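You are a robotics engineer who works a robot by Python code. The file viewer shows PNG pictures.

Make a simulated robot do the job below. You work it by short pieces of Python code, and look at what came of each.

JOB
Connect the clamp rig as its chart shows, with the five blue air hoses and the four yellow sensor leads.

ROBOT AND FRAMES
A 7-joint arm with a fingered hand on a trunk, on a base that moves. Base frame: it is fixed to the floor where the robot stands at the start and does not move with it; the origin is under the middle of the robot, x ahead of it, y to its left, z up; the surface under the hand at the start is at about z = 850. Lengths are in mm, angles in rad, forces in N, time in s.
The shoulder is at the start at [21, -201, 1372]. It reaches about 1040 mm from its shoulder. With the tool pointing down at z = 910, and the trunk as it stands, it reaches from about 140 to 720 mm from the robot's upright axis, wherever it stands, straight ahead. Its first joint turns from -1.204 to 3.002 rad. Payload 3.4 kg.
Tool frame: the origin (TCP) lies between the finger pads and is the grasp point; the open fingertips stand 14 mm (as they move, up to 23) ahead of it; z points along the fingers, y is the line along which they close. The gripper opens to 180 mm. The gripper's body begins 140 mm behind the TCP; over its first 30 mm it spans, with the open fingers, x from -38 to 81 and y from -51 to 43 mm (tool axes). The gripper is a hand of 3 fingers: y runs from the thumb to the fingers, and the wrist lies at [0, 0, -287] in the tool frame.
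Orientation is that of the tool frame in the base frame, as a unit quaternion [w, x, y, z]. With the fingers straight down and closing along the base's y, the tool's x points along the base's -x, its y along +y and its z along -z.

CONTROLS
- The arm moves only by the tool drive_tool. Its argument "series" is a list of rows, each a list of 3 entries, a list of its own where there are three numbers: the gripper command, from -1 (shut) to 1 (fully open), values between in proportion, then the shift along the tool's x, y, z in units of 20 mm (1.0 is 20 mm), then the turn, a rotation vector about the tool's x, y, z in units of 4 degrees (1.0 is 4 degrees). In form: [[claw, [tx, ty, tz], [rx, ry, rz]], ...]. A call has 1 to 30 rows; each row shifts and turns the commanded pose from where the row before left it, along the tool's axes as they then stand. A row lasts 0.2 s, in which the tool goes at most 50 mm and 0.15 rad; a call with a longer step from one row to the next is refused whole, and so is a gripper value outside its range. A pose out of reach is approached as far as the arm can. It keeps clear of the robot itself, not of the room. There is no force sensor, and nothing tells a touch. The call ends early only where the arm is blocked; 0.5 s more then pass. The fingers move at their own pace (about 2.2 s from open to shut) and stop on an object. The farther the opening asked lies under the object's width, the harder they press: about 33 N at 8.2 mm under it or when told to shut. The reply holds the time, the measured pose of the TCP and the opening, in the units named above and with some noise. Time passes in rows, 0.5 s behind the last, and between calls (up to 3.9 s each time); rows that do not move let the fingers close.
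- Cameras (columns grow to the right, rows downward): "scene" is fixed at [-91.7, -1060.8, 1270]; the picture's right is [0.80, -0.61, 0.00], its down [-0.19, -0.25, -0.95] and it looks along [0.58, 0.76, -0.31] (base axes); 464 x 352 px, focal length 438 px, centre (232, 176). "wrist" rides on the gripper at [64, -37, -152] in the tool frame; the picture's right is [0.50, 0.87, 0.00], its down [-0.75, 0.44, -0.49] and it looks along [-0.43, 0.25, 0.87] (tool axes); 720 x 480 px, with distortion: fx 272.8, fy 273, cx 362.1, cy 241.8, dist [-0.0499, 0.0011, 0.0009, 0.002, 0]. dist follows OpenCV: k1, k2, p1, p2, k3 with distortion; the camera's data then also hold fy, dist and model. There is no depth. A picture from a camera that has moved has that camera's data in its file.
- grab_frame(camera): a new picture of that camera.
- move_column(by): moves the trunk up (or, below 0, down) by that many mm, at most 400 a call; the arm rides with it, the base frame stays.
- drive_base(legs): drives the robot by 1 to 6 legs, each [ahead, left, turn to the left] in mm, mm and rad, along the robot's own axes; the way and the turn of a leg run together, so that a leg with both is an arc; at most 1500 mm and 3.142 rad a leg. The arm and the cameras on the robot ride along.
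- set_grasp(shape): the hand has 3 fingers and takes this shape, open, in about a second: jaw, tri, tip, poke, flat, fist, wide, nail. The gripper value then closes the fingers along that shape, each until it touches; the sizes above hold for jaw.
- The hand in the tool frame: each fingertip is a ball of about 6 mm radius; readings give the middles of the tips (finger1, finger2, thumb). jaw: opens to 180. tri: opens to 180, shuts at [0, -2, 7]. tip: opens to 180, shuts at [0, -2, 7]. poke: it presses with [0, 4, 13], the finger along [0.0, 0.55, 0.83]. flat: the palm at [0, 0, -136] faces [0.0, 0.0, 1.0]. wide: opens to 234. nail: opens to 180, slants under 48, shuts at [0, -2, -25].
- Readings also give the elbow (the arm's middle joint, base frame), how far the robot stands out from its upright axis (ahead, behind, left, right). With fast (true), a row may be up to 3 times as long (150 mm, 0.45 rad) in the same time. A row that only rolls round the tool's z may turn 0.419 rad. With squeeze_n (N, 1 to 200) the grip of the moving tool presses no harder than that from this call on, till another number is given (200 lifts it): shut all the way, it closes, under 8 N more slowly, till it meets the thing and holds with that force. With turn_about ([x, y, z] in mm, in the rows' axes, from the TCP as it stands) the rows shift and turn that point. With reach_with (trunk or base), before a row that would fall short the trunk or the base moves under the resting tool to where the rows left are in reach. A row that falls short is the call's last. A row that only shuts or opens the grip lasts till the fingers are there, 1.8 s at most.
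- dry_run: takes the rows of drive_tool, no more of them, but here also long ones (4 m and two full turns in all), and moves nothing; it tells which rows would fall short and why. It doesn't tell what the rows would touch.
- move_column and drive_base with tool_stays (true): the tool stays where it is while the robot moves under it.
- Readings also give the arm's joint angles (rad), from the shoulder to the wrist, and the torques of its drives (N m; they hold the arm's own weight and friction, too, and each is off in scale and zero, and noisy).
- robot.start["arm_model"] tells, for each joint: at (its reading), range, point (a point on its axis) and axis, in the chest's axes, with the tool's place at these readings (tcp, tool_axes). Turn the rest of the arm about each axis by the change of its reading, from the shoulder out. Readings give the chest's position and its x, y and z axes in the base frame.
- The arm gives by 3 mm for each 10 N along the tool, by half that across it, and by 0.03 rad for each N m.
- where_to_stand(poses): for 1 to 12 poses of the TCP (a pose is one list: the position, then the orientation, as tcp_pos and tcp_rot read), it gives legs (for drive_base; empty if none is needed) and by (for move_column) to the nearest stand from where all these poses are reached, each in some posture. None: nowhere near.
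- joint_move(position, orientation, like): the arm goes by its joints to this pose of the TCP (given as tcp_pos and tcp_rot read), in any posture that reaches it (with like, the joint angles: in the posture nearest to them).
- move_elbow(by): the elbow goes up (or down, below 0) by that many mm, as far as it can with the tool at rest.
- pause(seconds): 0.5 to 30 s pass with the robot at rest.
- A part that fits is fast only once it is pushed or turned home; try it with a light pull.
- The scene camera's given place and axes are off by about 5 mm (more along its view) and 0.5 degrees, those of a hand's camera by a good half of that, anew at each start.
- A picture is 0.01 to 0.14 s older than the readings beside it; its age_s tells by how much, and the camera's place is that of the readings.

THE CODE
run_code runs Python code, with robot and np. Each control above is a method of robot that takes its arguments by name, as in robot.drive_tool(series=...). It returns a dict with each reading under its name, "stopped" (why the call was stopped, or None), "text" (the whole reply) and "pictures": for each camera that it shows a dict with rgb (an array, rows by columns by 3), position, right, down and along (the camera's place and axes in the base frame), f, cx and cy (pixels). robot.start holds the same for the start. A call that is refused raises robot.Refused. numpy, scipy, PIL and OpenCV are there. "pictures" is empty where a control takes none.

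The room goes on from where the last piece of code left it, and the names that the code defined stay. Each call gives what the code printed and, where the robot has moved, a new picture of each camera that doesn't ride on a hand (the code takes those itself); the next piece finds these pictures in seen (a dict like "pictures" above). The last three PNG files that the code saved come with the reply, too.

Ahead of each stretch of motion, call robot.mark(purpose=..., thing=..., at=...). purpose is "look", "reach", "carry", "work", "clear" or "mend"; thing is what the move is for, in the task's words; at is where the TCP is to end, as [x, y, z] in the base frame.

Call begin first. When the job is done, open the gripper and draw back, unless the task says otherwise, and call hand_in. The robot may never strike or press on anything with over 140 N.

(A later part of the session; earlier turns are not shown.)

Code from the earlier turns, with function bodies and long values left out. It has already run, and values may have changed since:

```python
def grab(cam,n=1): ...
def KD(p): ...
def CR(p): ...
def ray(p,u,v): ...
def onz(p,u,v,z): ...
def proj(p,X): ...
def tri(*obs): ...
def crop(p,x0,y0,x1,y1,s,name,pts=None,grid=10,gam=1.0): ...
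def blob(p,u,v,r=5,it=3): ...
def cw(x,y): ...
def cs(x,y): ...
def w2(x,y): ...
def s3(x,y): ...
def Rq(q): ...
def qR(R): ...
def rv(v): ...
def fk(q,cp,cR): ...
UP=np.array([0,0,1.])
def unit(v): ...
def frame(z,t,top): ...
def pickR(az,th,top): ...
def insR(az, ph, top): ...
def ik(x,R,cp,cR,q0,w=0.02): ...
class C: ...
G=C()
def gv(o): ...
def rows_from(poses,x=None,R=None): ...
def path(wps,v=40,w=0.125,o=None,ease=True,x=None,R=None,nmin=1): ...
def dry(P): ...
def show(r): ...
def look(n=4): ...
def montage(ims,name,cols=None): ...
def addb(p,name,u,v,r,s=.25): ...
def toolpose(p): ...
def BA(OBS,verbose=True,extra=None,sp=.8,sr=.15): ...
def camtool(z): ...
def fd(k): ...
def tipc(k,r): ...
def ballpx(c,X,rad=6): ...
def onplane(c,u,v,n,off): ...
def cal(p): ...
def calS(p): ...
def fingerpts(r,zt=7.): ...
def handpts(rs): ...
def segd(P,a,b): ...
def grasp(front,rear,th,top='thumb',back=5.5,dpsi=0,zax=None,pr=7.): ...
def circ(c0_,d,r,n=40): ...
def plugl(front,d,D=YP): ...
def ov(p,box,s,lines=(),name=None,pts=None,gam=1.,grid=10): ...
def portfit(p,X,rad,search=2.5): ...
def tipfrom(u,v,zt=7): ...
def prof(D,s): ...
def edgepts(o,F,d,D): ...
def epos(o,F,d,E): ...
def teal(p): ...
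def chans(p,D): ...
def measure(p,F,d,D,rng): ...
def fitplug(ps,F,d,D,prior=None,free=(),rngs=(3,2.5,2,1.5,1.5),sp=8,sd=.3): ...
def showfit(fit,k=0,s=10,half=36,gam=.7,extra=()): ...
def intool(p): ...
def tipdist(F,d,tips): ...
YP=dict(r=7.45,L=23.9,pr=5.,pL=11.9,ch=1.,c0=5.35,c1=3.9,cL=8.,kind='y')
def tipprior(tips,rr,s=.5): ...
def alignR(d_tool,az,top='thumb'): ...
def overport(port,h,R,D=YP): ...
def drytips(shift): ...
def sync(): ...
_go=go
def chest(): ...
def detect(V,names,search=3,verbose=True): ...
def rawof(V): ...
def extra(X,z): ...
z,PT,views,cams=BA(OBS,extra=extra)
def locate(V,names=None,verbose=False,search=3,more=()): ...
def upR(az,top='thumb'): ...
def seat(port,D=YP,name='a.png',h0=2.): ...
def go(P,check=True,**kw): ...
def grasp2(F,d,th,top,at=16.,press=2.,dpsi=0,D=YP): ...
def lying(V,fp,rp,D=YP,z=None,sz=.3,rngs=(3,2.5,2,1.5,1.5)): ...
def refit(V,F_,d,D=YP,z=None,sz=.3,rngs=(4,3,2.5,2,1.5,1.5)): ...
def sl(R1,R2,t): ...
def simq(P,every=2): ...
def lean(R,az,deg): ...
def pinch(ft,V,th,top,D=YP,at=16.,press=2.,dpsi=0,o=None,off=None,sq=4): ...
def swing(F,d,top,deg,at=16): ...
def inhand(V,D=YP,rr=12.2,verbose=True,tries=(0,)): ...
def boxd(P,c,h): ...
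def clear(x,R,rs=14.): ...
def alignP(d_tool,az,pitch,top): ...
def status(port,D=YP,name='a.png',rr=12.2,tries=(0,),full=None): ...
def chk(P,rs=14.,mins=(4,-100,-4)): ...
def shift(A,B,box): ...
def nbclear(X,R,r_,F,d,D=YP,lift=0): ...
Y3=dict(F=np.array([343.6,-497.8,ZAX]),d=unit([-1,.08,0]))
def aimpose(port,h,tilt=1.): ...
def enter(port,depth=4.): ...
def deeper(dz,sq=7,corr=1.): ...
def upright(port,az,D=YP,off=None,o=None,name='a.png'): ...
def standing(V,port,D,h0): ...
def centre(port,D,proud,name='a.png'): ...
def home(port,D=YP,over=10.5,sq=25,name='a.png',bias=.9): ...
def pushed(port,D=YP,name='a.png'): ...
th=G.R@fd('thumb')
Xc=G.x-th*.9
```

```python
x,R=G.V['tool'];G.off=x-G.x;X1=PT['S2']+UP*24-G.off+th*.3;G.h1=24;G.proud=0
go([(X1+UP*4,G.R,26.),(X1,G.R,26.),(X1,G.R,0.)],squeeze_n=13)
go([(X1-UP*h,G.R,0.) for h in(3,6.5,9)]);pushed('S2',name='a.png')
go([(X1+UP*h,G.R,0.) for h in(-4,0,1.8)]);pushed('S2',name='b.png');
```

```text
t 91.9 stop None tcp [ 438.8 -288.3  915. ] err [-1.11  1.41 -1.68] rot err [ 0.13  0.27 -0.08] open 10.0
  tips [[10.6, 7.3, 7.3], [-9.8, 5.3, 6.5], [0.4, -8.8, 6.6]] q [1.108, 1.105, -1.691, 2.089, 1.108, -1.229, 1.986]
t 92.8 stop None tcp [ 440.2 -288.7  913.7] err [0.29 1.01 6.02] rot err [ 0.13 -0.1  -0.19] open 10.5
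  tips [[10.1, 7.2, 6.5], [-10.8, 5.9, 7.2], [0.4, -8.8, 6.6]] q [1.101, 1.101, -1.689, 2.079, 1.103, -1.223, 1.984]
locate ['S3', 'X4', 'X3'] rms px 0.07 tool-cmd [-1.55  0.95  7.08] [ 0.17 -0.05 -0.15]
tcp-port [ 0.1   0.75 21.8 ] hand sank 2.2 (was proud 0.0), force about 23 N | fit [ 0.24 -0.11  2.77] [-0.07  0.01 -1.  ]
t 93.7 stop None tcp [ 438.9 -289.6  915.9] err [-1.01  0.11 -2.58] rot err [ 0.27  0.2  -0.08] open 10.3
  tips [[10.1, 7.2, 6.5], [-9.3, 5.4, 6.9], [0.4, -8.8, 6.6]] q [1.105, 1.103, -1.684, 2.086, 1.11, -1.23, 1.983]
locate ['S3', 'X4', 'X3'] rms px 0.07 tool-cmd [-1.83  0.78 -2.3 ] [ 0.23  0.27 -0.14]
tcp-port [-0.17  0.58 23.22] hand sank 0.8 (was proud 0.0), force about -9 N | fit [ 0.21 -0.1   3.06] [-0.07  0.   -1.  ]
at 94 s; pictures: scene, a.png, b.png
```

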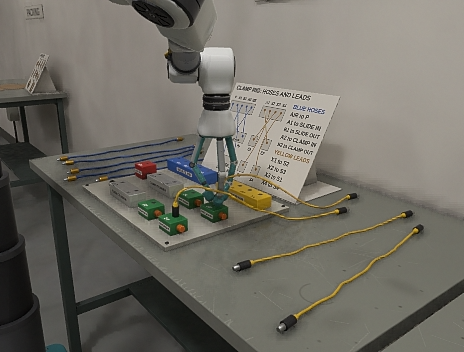

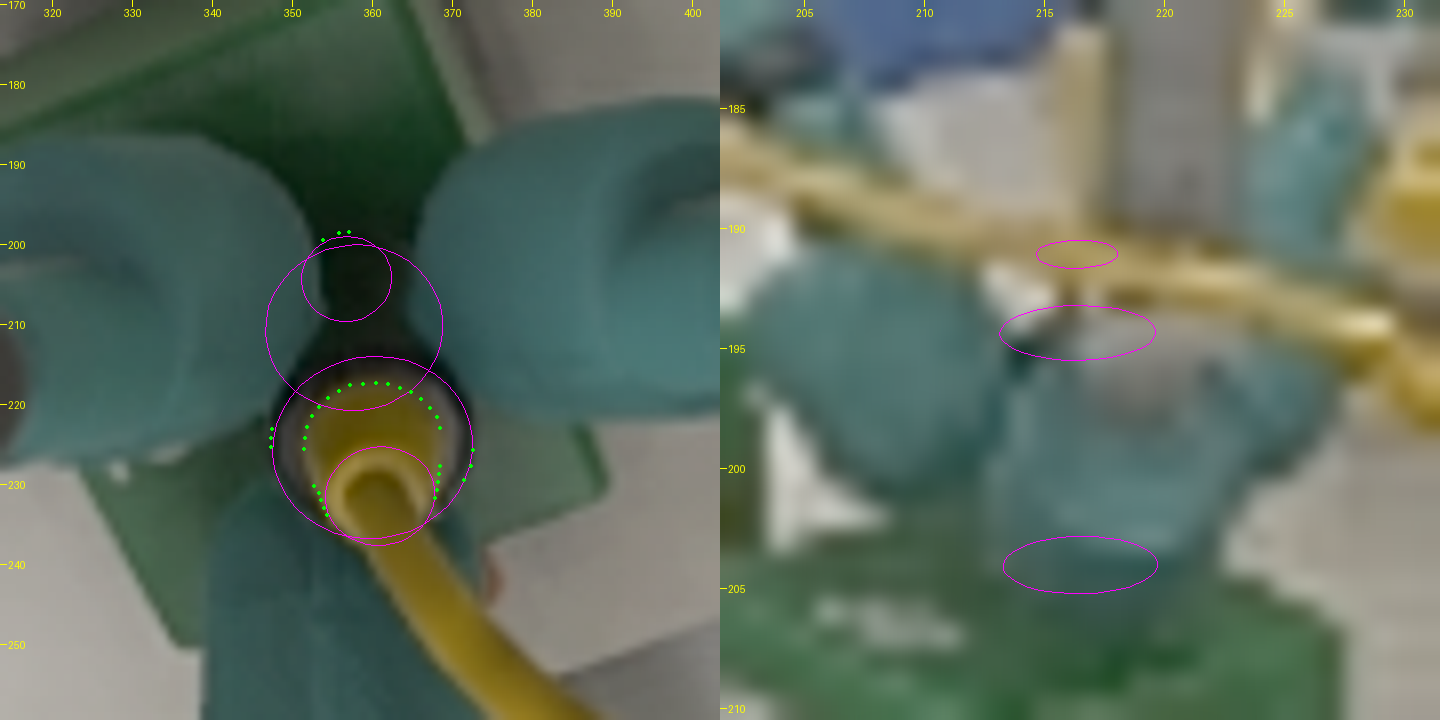

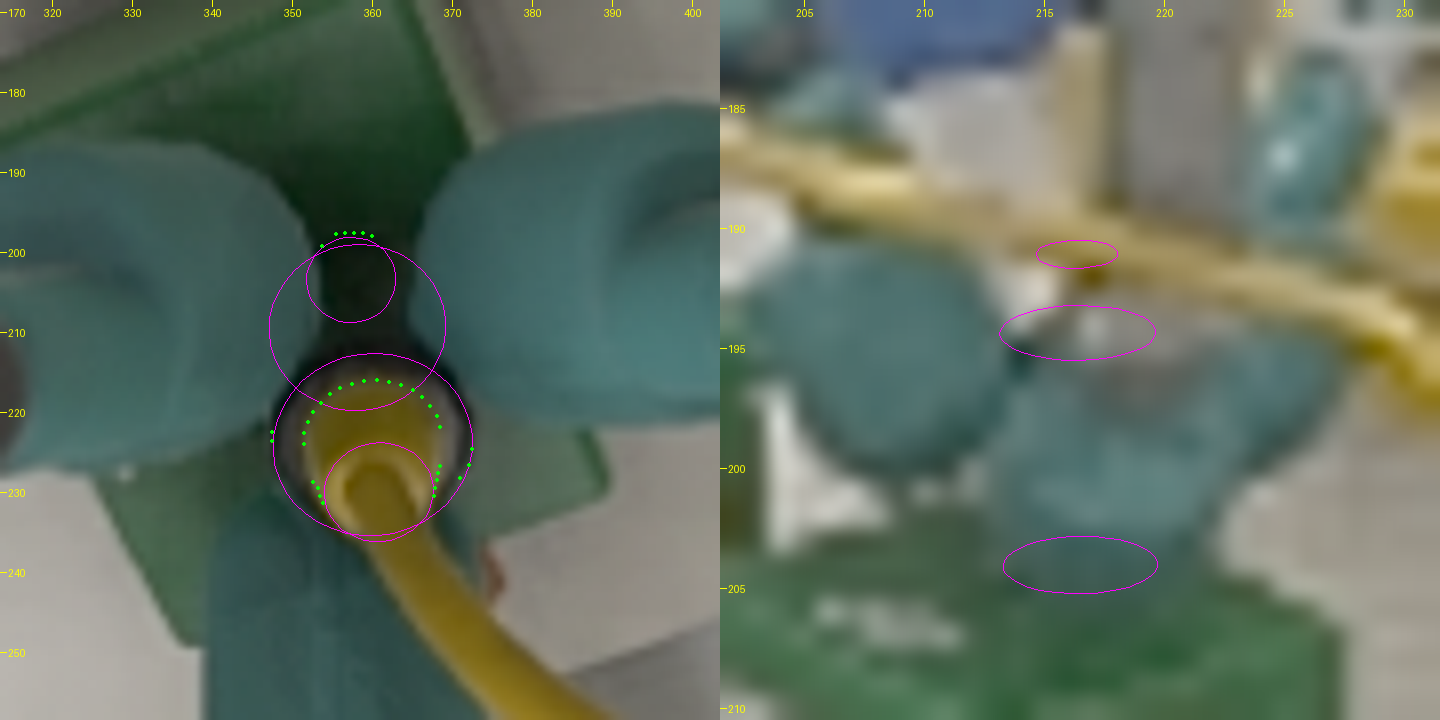

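```python
def leave(P2,h=62,o=28.,Rr=None):
    """open, rise and run on along the waypoints P2"""
    X0=G.x-UP*1.;P=[(X0,G.R,o),(X0,G.R,o)]
    return P+path([(X0+UP*h,G.R if Rr is None else Rr)]+P2,v=42,w=.135,o=o,x=X0)
def run2(P,k,thing0,thing1,at1):
    robot.mark(purpose='clear',thing=thing0,at=P[k-1][0].tolist());_go(P[:k],quiet=True,squeeze_n=4)
    robot.mark(purpose='reach',thing=thing1,at=np.array(at1).tolist());go(P[k:])
Xg,Rg=grasp2(Y3['F'],Y3['d'],42,'thumb')
P=leave([(np.array([425,-345,1020.]),sl(G.R,Rg,.3)),(np.array([380,-460,970.]),sl(G.R,Rg,.85)),(Xg+UP*25,Rg)],h=70,o=29.)
if chk(P,21):
    run2(P,5,G.thing+' in S2','yellow sensor lead (third), near plug',Xg)
    V=locate(cal(look()));ft=refit(V,Y3['F'],Y3['d']);showfit(ft,s=8,half=50).save('a.png')
    Sn=calS(grab('scene',12));ims=[]
    for k in('S4','S2'):
        u=proj(Sn,PT[k])[0];ims.append(ov(Sn,(u[0]-12,u[1]-20,u[0]+12,u[1]+6),28,plugl(PT[k],-UP,YP)[:2]+[circ(PT[k]+UP*32,UP,3.9)],gam=.6,grid=5))
    montage(ims,'b.png')
```

```text
rows 15 min clearance chart/rig/table [173.15   7.02  21.21] [ 0  0 14]
every row is in reach
t 98.0 stop None tcp [ 359.9 -497.1  890.3] err [-0.16  2.02 -0.3 ] rot err [ 0.22  0.11 -0.13] open 30.4
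  tips [[18.2, 11.1, 7.0], [-17.7, 11.1, 6.4], [0.4, -21.2, 7.0]] q [1.07, 0.827, -1.672, 0.974, 1.737, -1.808, 0.218]
locate [] rms px 0.00 tool-cmd [-0.77  1.79  1.  ] [ 0.18 -0.01 -0.02]
F [ 343.75 -497.88  857.82] az 175.2 dz -0.02 sd [0.26 0.14 0.3  0.   0.01] rms 0.29 [87]
at 98 s; pictures: scene, a.png, b.png
```

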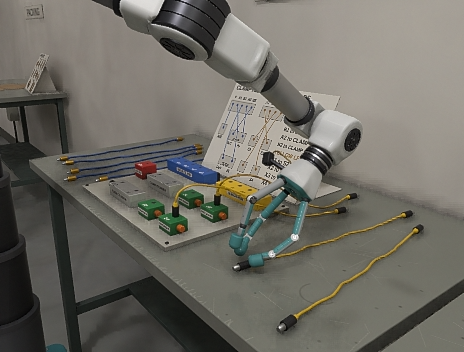

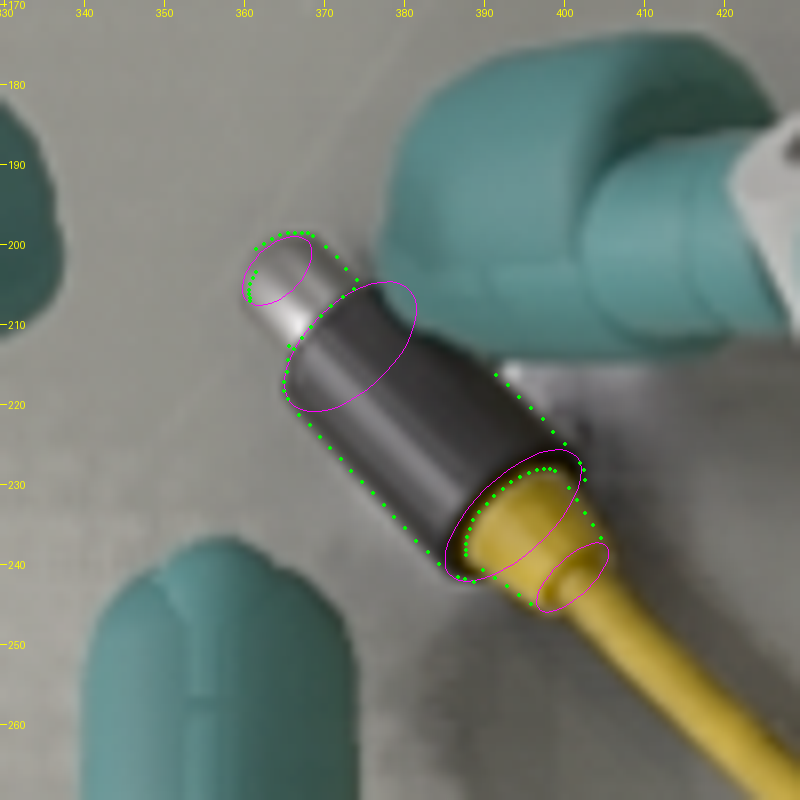

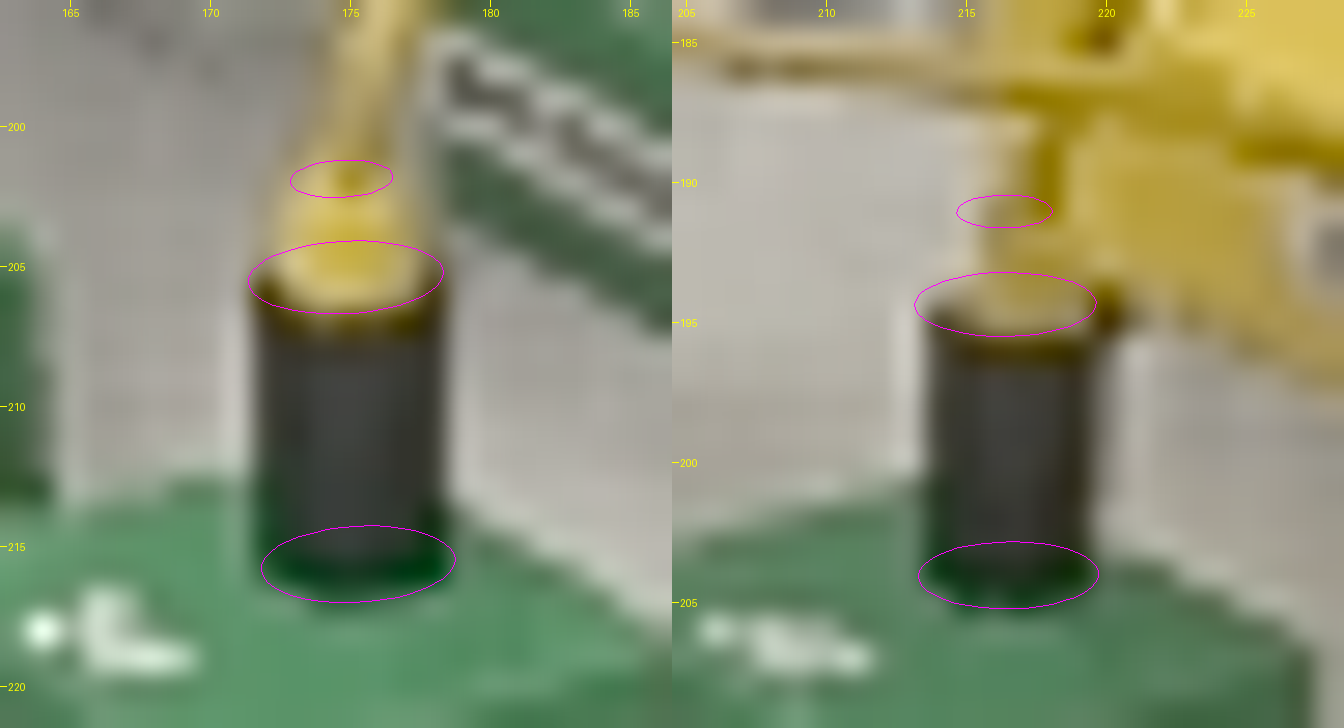

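```python
def carry(port,az,wps,D=YP,h=12,sw=6,**kw):
    G.F,G.d=swing(G.F,G.d,G.top,sw)
    robot.mark(purpose='carry',thing=G.thing+' to '+port,at=(PT[port]+UP*30).tolist())
    Ri=alignR(G.d,az,G.top);Xi=overport(PT[port],h,Ri,D)
    P=[(G.x+[0,0,hh],G.R,0.) for hh in(4,11,21)]
    W=[(np.array(a,float),sl(G.R,Ri,t) if np.isscalar(t) else t) for a,t in wps]
    P+=path(W+[(Xi+UP*35,Ri),(Xi,Ri)],v=32,w=.13,o=0.,x=P[-1][0])
    G.P=P
    if chk(P,**kw):
        go(P);return status(port,D,tries=(0,-6,6),full='b.png',rr=D['r']+4.75)
G.thing='yellow sensor lead (third)'
Vp=pinch(ft,V,42,'thumb');f0=inhand(Vp);G.F,G.d=f0['F'],f0['d']
carry('S1',135,[([385,-450,975],.3),([425,-300,1025],.75)]);
```

```text
t 100.7 stop None tcp [ 360.5 -499.5  863.4] err [-0.48  1.55 -1.31] rot err [0.1  0.01 0.01] open 17.1
  tips [[12.2, 3.9, 7.0], [-12.2, 3.2, 6.0], [-0.2, -13.5, 8.0]] q [1.025, 0.75, -1.665, 0.82, 1.716, -1.784, 0.14]
F [-0.33 -5.49 17.2 ] d [-0.03 -0.65  0.76] tilt 40.8 sd [0.19 0.2  0.5  0.01 0.01] rms 0.19 [51] [-14.2  -13.83  -1.75] [12.15 12.28 12.08]
rows 19 min clearance chart/rig/table [194.5   17.12   1.92] [ 0 18  0]
every row is in reach
t 105.1 stop None tcp [ 430.7 -183.3  936.1] err [-0.6   1.23  1.85] rot err [0.32 0.01 0.  ] open 15.3
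  tips [[11.7, 4.7, 6.5], [-11.3, 5.2, 6.3], [0.0, -11.0, 6.1]] q [0.976, 0.703, -1.902, 2.236, 0.358, -1.819, 2.48]
locate ['X3', 'X2', 'X1', 'SI', 'CI'] rms px 0.03 tool-cmd [-0.3   1.12  2.12] [ 0.31  0.05 -0.14]
F [-0.4  -3.73 19.34] d [-0.   -0.66  0.75] tilt 41.0 sd [0.27 0.28 0.77 0.01 0.01] rms 0.33 [45] [-15.25 -15.67  -5.22] [12.24 11.09 14.18]
pin-port [-0.46  1.59 13.5 ] dir [-0.06  0.1  -0.99]
at 105 s; pictures: scene, a.png, b.png
```

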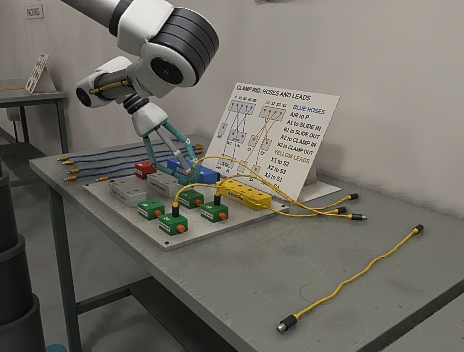

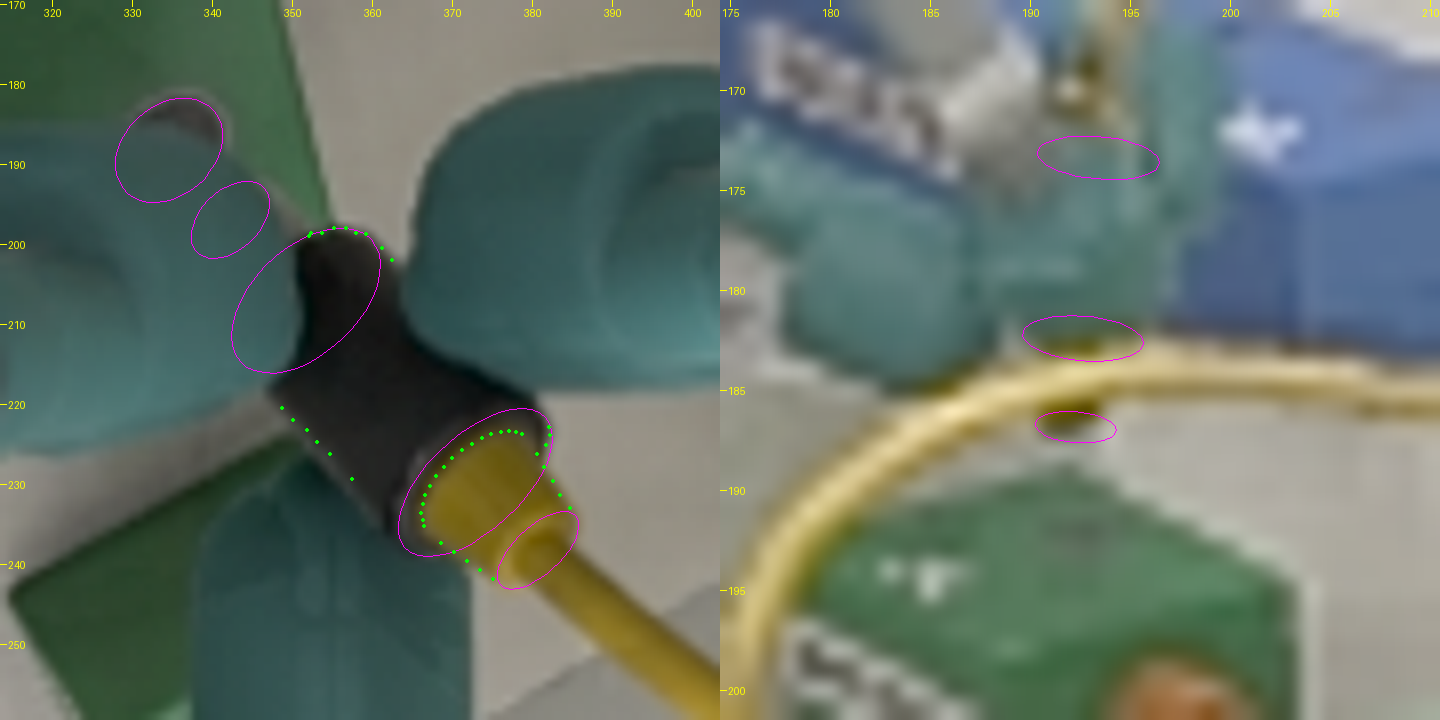

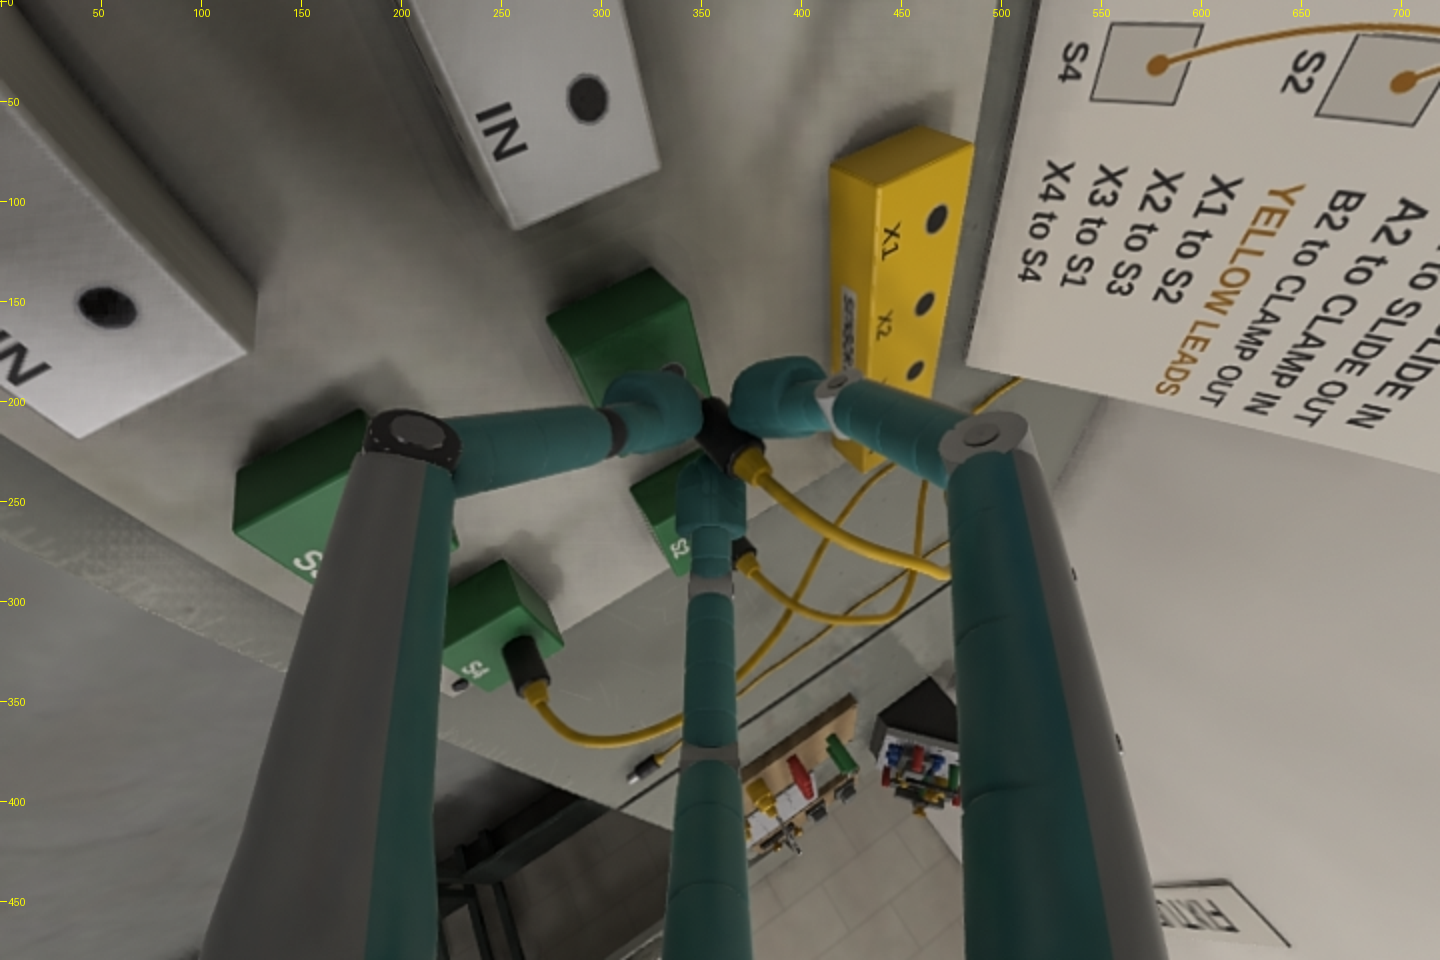

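```python
V=G.V;x,R=V['tool'];ims=[]
V2_=dict(V);V2_['rgb']=grab('wrist',10)['rgb'];V2_.pop('_c',None)
for s_,F0,d0 in[(50,G.F,G.d),(.5,G.F+[1,-1,-1.5],G.d),(.15,G.F+[1,-1,-1.5],G.d),(.5,f0['F'],f0['d'])]:
    ft=fitplug([intool(V2_)],F0,d0,YP,prior=tipprior(V['tips'],12.2,s_));print(ft['F'],ft['d'],round(ft['rms'],2),ft['n'],*tipdist(ft['F'],ft['d'],V['tips'])[:2],'pin',x+R@(ft['F']+ft['d']*11.9)-PT['S1'],R@ft['d']);ims.append(showfit(ft,s=10,half=32))
montage(ims,'a.png',2)
```

```text
[-1.54 -3.23 22.76] [ 0.01 -0.68  0.74] 0.19 [45] [-17.15 -17.96  -6.98] [14.44 10.71 17.07] pin [ 0.38 -0.45 10.98] [-0.07  0.13 -0.99]
[-0.41 -3.72 19.34] [-0.   -0.66  0.76] 0.33 [45] [-15.26 -15.66  -5.23] [12.23 11.09 14.19] pin [-0.46  1.56 13.5 ] [-0.06  0.1  -0.99]
[ 0.45 -3.98 16.77] [-0.02 -0.64  0.77] 0.53 [44] [-13.64 -13.72  -3.75] [11.02 11.99 12.21] pin [-1.    2.97 15.46] [-0.06  0.07 -1.  ]
[-0.39 -3.74 19.3 ] [-0.   -0.66  0.75] 0.33 [45] [-15.23 -15.64  -5.2 ] [12.22 11.1  14.14] pin [-0.48  1.6  13.53] [-0.06  0.1  -0.99]
at 105 s; pictures: a.png
```

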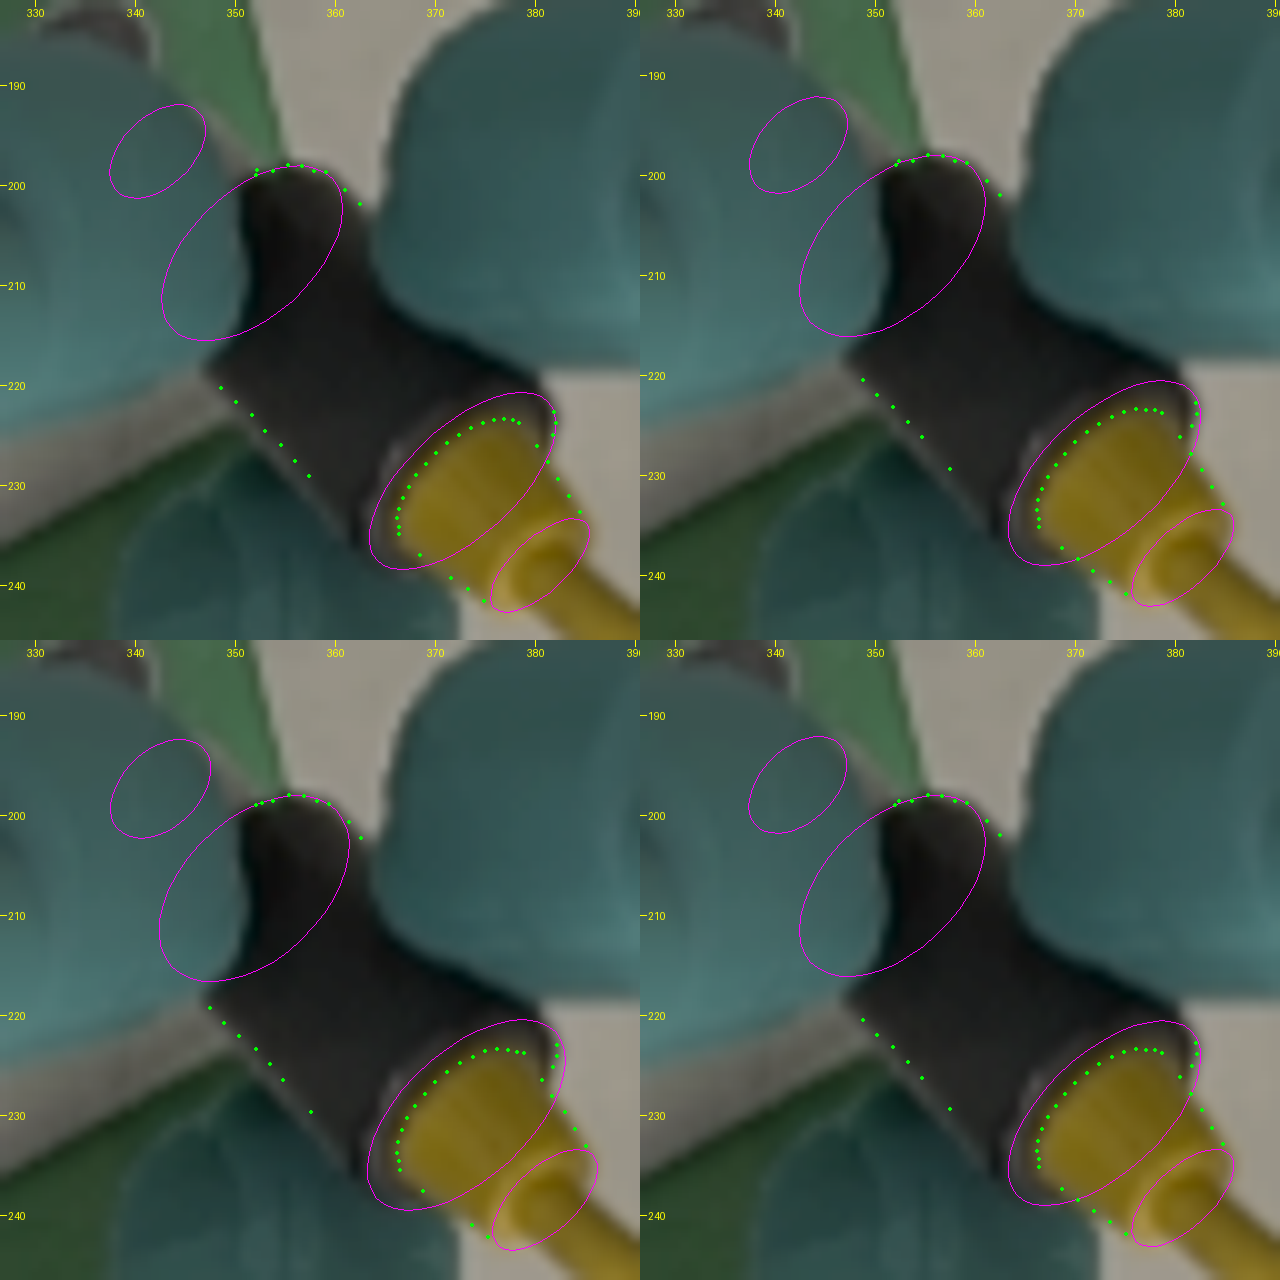

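```python
def inhand(V,D=YP,rr=None,verbose=True,tries=(0,)):
    best=None;rs=np.array([D['r']+(5.3 if k==G.top else 4.4) for k in('f1','f2','thumb')])
    for a in tries:
        F,d=swing(G.F,G.d,G.top,a) if a else (G.F,G.d)
        ft=fitplug([intool(V)],F,d,D,prior=lambda F,d:np.tile((tipdist(F,d,V['tips'])[1]-rs)/1.1,6),free=('r','c0'));sc=ft['n'][0]/(1+(ft['rms']/.3)**2)-20*abs(ft['D']['r']-D['r'])
        if best is None or sc>best[0]:best=(sc,ft)
    ft=best[1]
    if verbose:print('F',ft['F'],'d',ft['d'],'tilt',np.degrees(np.arccos(ft['d'][2])).round(1),'r %.2f c0 %.2f'%(ft['D']['r'],ft['D']['c0']),'rms',round(ft['rms'],2),ft['n'],*tipdist(ft['F'],ft['d'],V['tips'])[:2])
    return ft
ft=inhand(V);G.ft=ft;G.pin=x+R@(ft['F']+ft['d']*11.9);print(G.pin-PT['S1'],R@ft['d']);G.F,G.d=ft['F'],ft['d']
enter('S1',4.5);status('S1');
```

```text
F [ 0.23 -4.08 17.95] d [-0.   -0.65  0.76] tilt 40.3 r 7.18 c0 5.08 rms 0.19 [46] [-14.45 -14.85  -4.56] [11.45 11.59 12.94]
[-0.71  2.67 14.44] [-0.06  0.09 -0.99]
t 106.5 stop None tcp [ 430.  -183.7  916.3] err [-0.42  0.98  1.69] rot err [ 0.21 -0.15 -0.02] open 15.6
  tips [[11.9, 5.6, 6.9], [-12.1, 6.0, 6.6], [0.0, -9.9, 5.6]] q [0.93, 0.63, -1.957, 2.149, 0.274, -1.888, 2.51]
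locate ['X3', 'X2', 'X1', 'CI'] rms px 0.04 tool-cmd [-1.06  1.3   2.25] [ 0.14 -0.01 -0.17]
F [ 0.27 -2.91 17.43] d [ 0.01 -0.65  0.76] tilt 40.6 r 7.29 c0 4.90 rms 0.22 [47] [-13.39 -14.17  -4.44] [11.8  12.2  13.01]
pin-port [-0.23 -0.1  -3.19] dir [ 0.01  0.01 -1.  ]
at 107 s; pictures: scene, a.png
```

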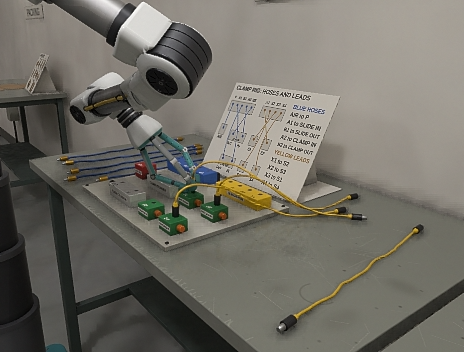

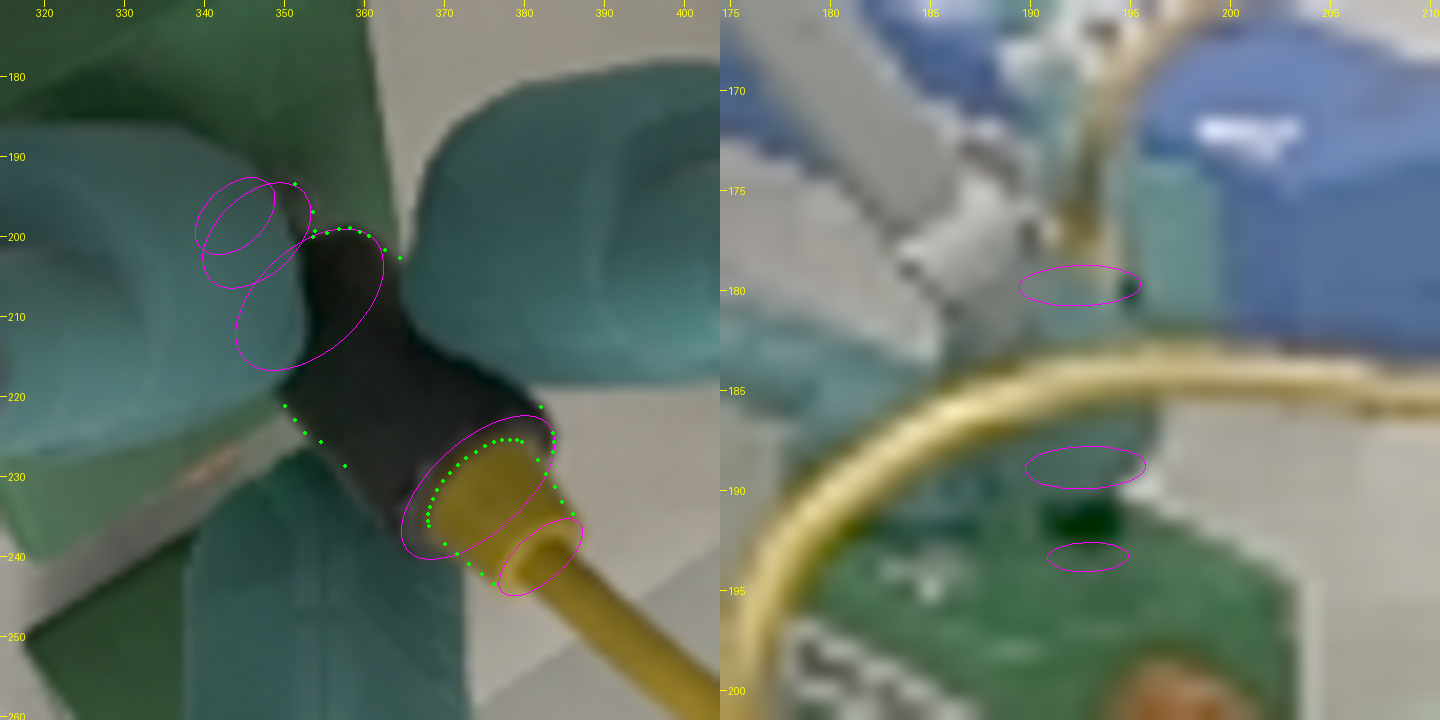

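```python
def deeper(dz,sq=6,bias=.8):
    x,R=G.V['tool'];d=R@G.ft['d'];h=R@fd(G.top);h=unit([h[0],h[1],0]);c=np.r_[d[:2]*20,0]+h*bias
    go([(G.x+c*min(1,t*2+.3)-UP*dz*t,G.R,0.) for t in(.15,.5,.85,1)],squeeze_n=sq)
deeper(6);status('S1',name='b.png')
if (G.pin-PT['S1'])[2]<-5.8: upright('S1',138,off=np.array([-1.2,.6,.8]))
```

```text
t 107.9 stop None tcp [ 429.6 -184.4  910.4] err [-0.4  -0.5   1.79] rot err [ 0.2  -0.23  0.16] open 14.8
  tips [[12.5, 5.5, 7.3], [-10.5, 5.0, 7.0], [0.1, -7.8, 4.1]] q [0.937, 0.623, -1.974, 2.136, 0.278, -1.876, 2.524]
locate ['X3', 'X2', 'X1', 'CI'] rms px 0.05 tool-cmd [-1.29  1.68  3.22] [ 0.23  0.   -0.17]
F [ 0.58 -0.6  15.33] d [-0.01 -0.61  0.79] tilt 37.8 r 7.22 c0 4.88 rms 0.16 [42] [-10.22  -9.89  -4.46] [11.8  11.22 12.58]
pin-port [-0.17  0.44 -5.13] dir [ 0.03 -0.04 -1.  ]
at 108 s; pictures: scene, b.png
```

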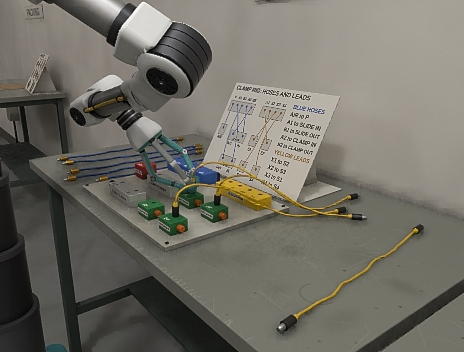

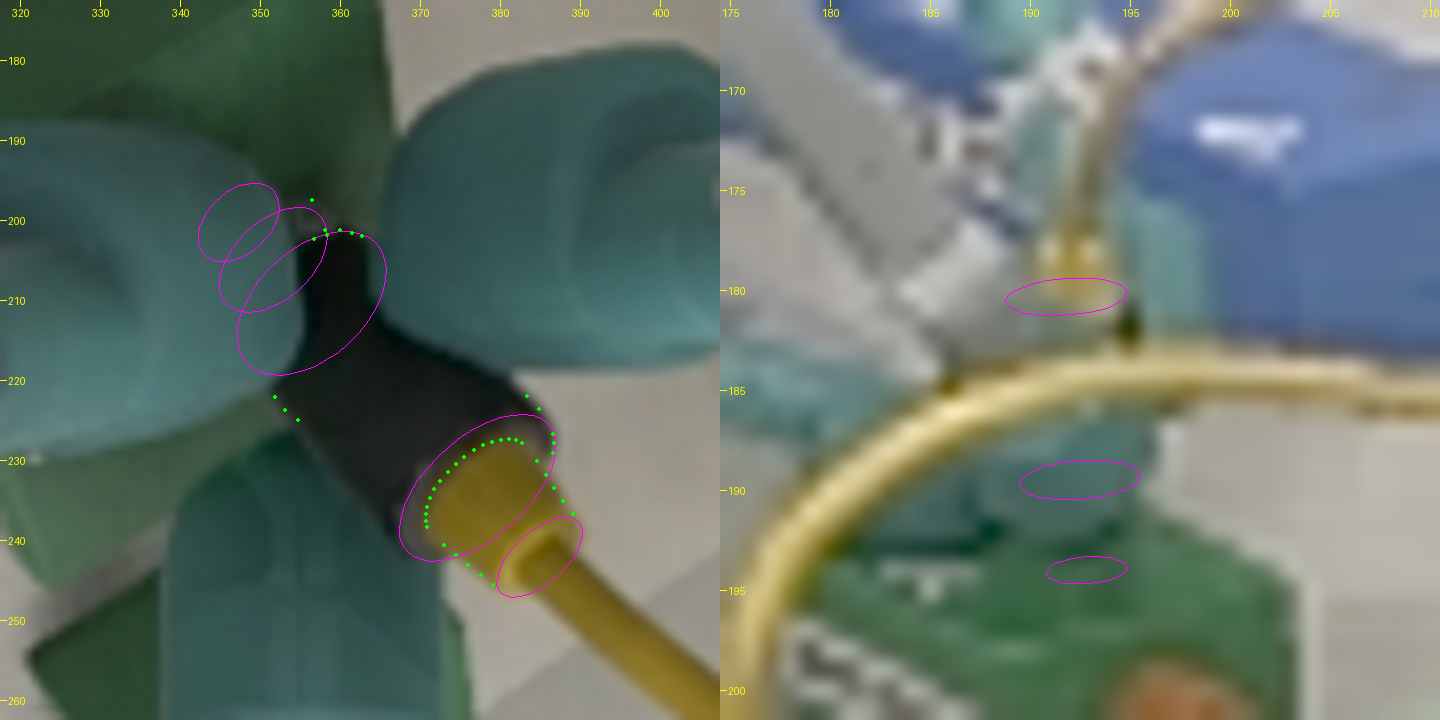

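```python
deeper(3.2,sq=8,bias=0);status('S1',name='b.png')
if (G.pin-PT['S1'])[2]<-5.8: upright('S1',138,off=np.array([-1.2,.6,.8]))
```

```text
t 109.1 stop None tcp [ 430.5 -182.5  908.8] err [-0.02  2.15  3.39] rot err [ 0.25 -0.25  0.02] open 15.4
  tips [[12.3, 5.7, 7.1], [-10.7, 6.4, 5.6], [0.4, -7.4, 4.1]] q [0.934, 0.623, -1.976, 2.129, 0.272, -1.871, 2.524]
locate ['X3', 'X2', 'X1', 'CI'] rms px 0.04 tool-cmd [-0.98  2.11  3.91] [ 0.16 -0.17 -0.13]
F [ 0.18  0.01 14.72] d [-0.03 -0.67  0.74] tilt 42.3 r 7.24 c0 4.89 rms 0.15 [40] [ -9.82 -10.73  -2.87] [11.87 11.29 12.63]
pin-port [-0.31  0.25 -6.75] dir [-0.04  0.   -1.  ]
rows 8 min clearance chart/rig/table [175.25 -14.16  32.34] [7 0 0]
every row is in reach
t 111.4 stop None tcp [ 438.1 -190.2  920.5] err [ 0.49 -0.33 -0.85] rot err [ 0.2  -0.16 -0.1 ] open 26.3
  tips [[15.6, 9.4, 6.5], [-16.9, 9.9, 6.9], [0.3, -20.2, 7.1]] q [1.075, 0.915, -1.656, 2.124, 1.044, -1.34, 2.021]
locate ['X2', 'X1', 'SI', 'CI'] rms px 0.07 tool-cmd [-0.26  0.49  0.59] [ 0.05 -0.13 -0.28]
front-port [ 0.12 -0.99  4.28] [-0.03  0.   -1.  ] [0.14 0.44 1.17 0.   0.01] 0.39 [85] tcp-port [ 0.94 -0.11 28.94]
at 111 s; pictures: scene, b.png, a.png
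```

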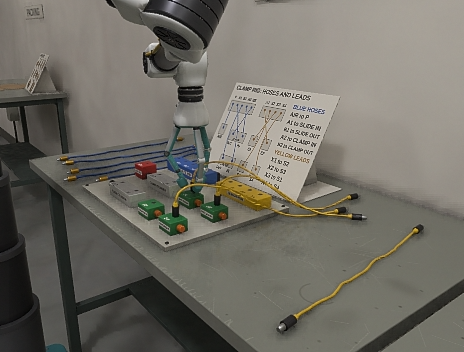

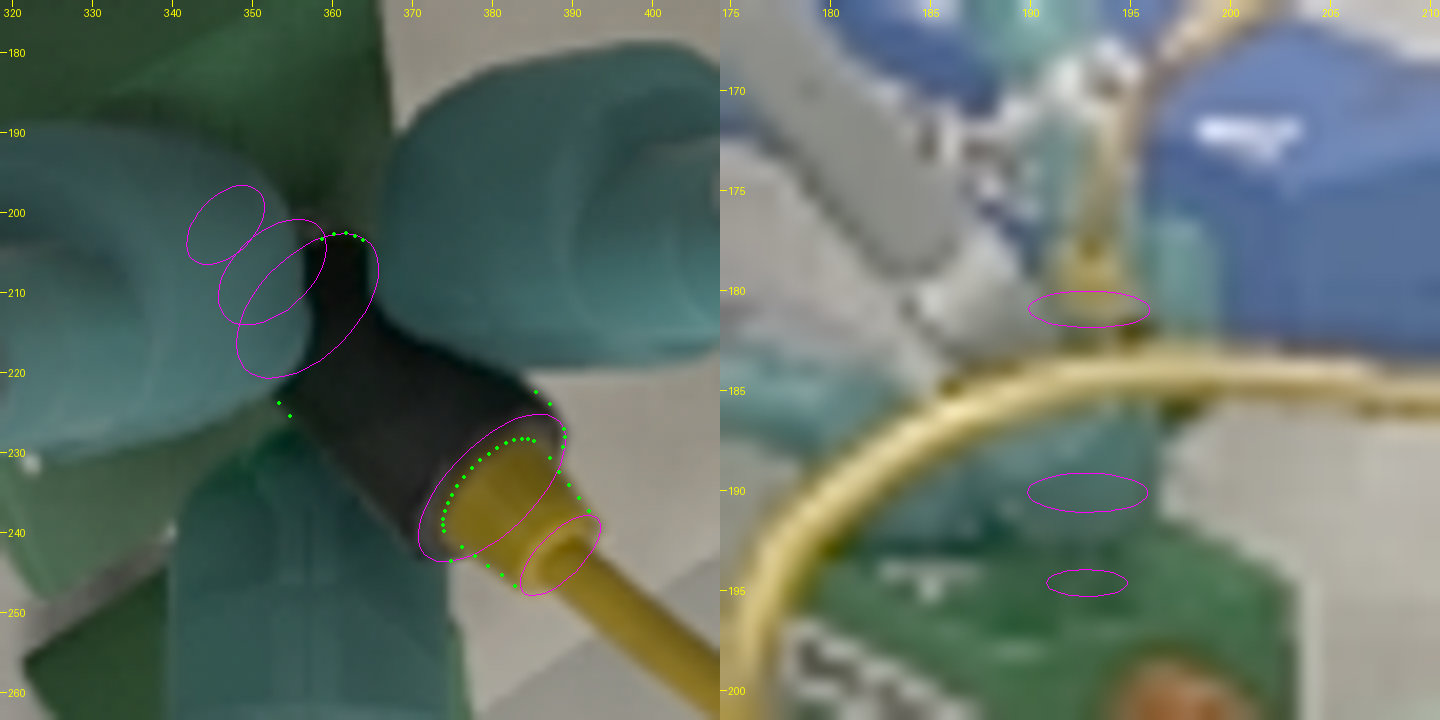

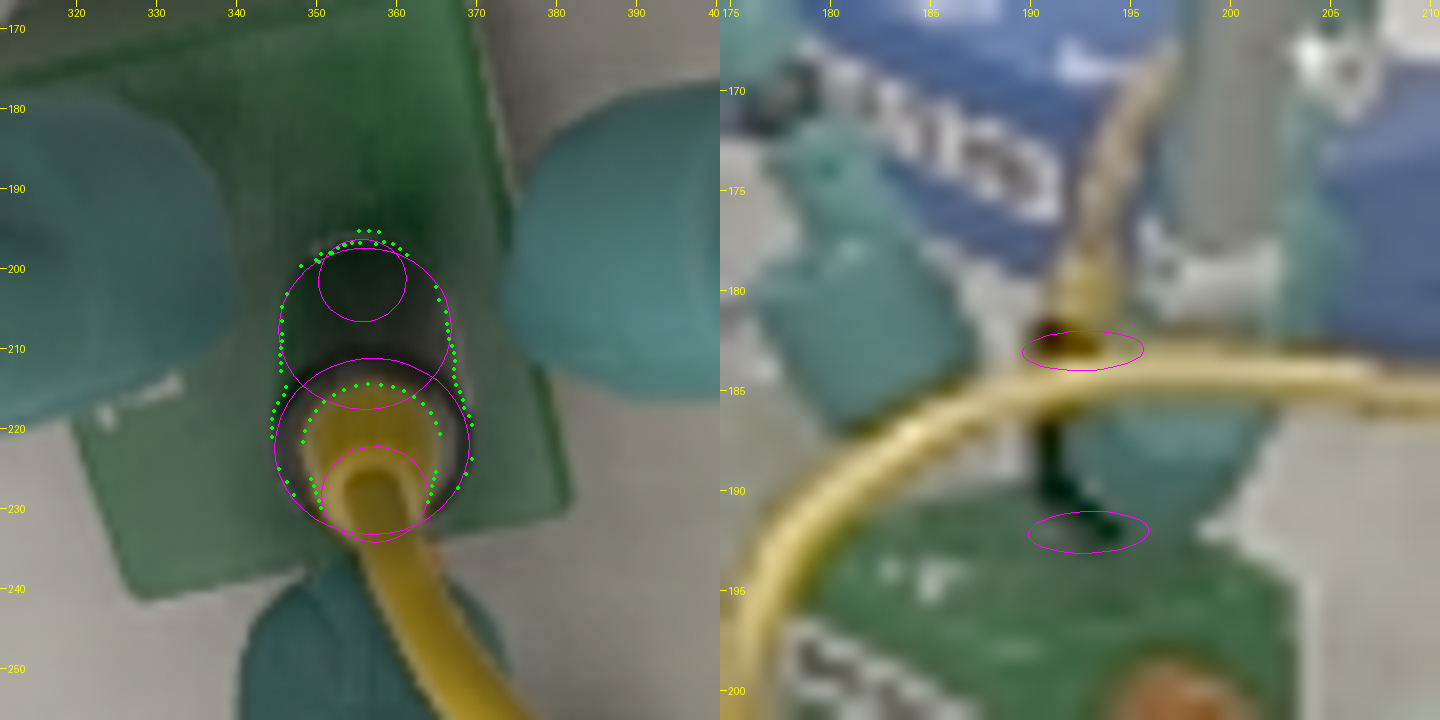

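```python
def home(port,D=YP,over=9.5,sq=14,name='a.png',bias=.6):
    x,R=G.V['tool'];th=R@fd('thumb');tipc_=x+R@[0,0,7]
    dR=rv(np.cross(R[:,2],-UP));X1=G.x+np.r_[(PT[port]-tipc_)[:2],0]+th*bias;R1=dR@G.R;G.off=x-G.x
    G.h1=(x-PT[port])[2];n=G.proud+over
    go([(X1,R1,G.o),(X1,R1,0.)]+[(X1-UP*n*t,R1,0.) for t in(.15,.4,.65,.87,1)],squeeze_n=sq)
    return pushed(port,D,name)
def tug(port,D=YP,name='b.png',pull=1.7):
    h=(G.V['tool'][0]-PT[port])[2];f=(G.V['tool'][0]-G.x-G.off)[2]
    n=f+f*.2+pull+.3
    go([(G.x+UP*n*t,G.R,0.) for t in(.5,.85,1)]);V=pushed(port,D,name);print('rose by %.1f under the pull'%((V['tool'][0]-PT[port])[2]-h))
home('S1');tug('S1')
```

```text
t 113.5 stop None tcp [ 436.8 -188.1  912.7] err [0.59 1.26 6.  ] rot err [-0.03 -0.54 -0.2 ] open 13.9
  tips [[9.6, 6.4, 6.8], [-11.0, 5.9, 6.5], [0.7, -9.9, 6.3]] q [1.058, 0.908, -1.66, 2.108, 1.025, -1.328, 2.021]
locate ['X3', 'X2', 'X1', 'SI', 'CI'] rms px 0.07 tool-cmd [-0.23  1.15  7.24] [ 0.09 -0.5  -0.29]
tcp-port [-0.43  1.06 20.94] hand sank 8.0 (was proud 5.2), force about 22 N | fit [0.13 0.05 3.21] [-0.03 -0.03 -1.  ]
t 114.8 stop None tcp [ 436.4 -189.3  915.7] err [ 0.19  0.06 -0.97] rot err [-0.01 -0.28 -0.1 ] open 13.0
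  tips [[9.6, 6.4, 6.8], [-11.9, 5.7, 7.2], [0.7, -9.9, 6.3]] q [1.082, 0.911, -1.681, 2.122, 1.035, -1.326, 2.033]
locate ['X3', 'X2', 'X1', 'SI', 'CI'] rms px 0.04 tool-cmd [-0.61  0.92 -0.71] [-0.06 -0.24 -0.26]
tcp-port [-0.82  0.83 22.96] hand sank 6.0 (was proud 5.2), force about -4 N | fit [ 0.05 -0.01  2.46] [-0.02 -0.02 -1.  ]
rose by 2.0 under the pull
at 115 s; pictures: scene, a.png, b.png
```

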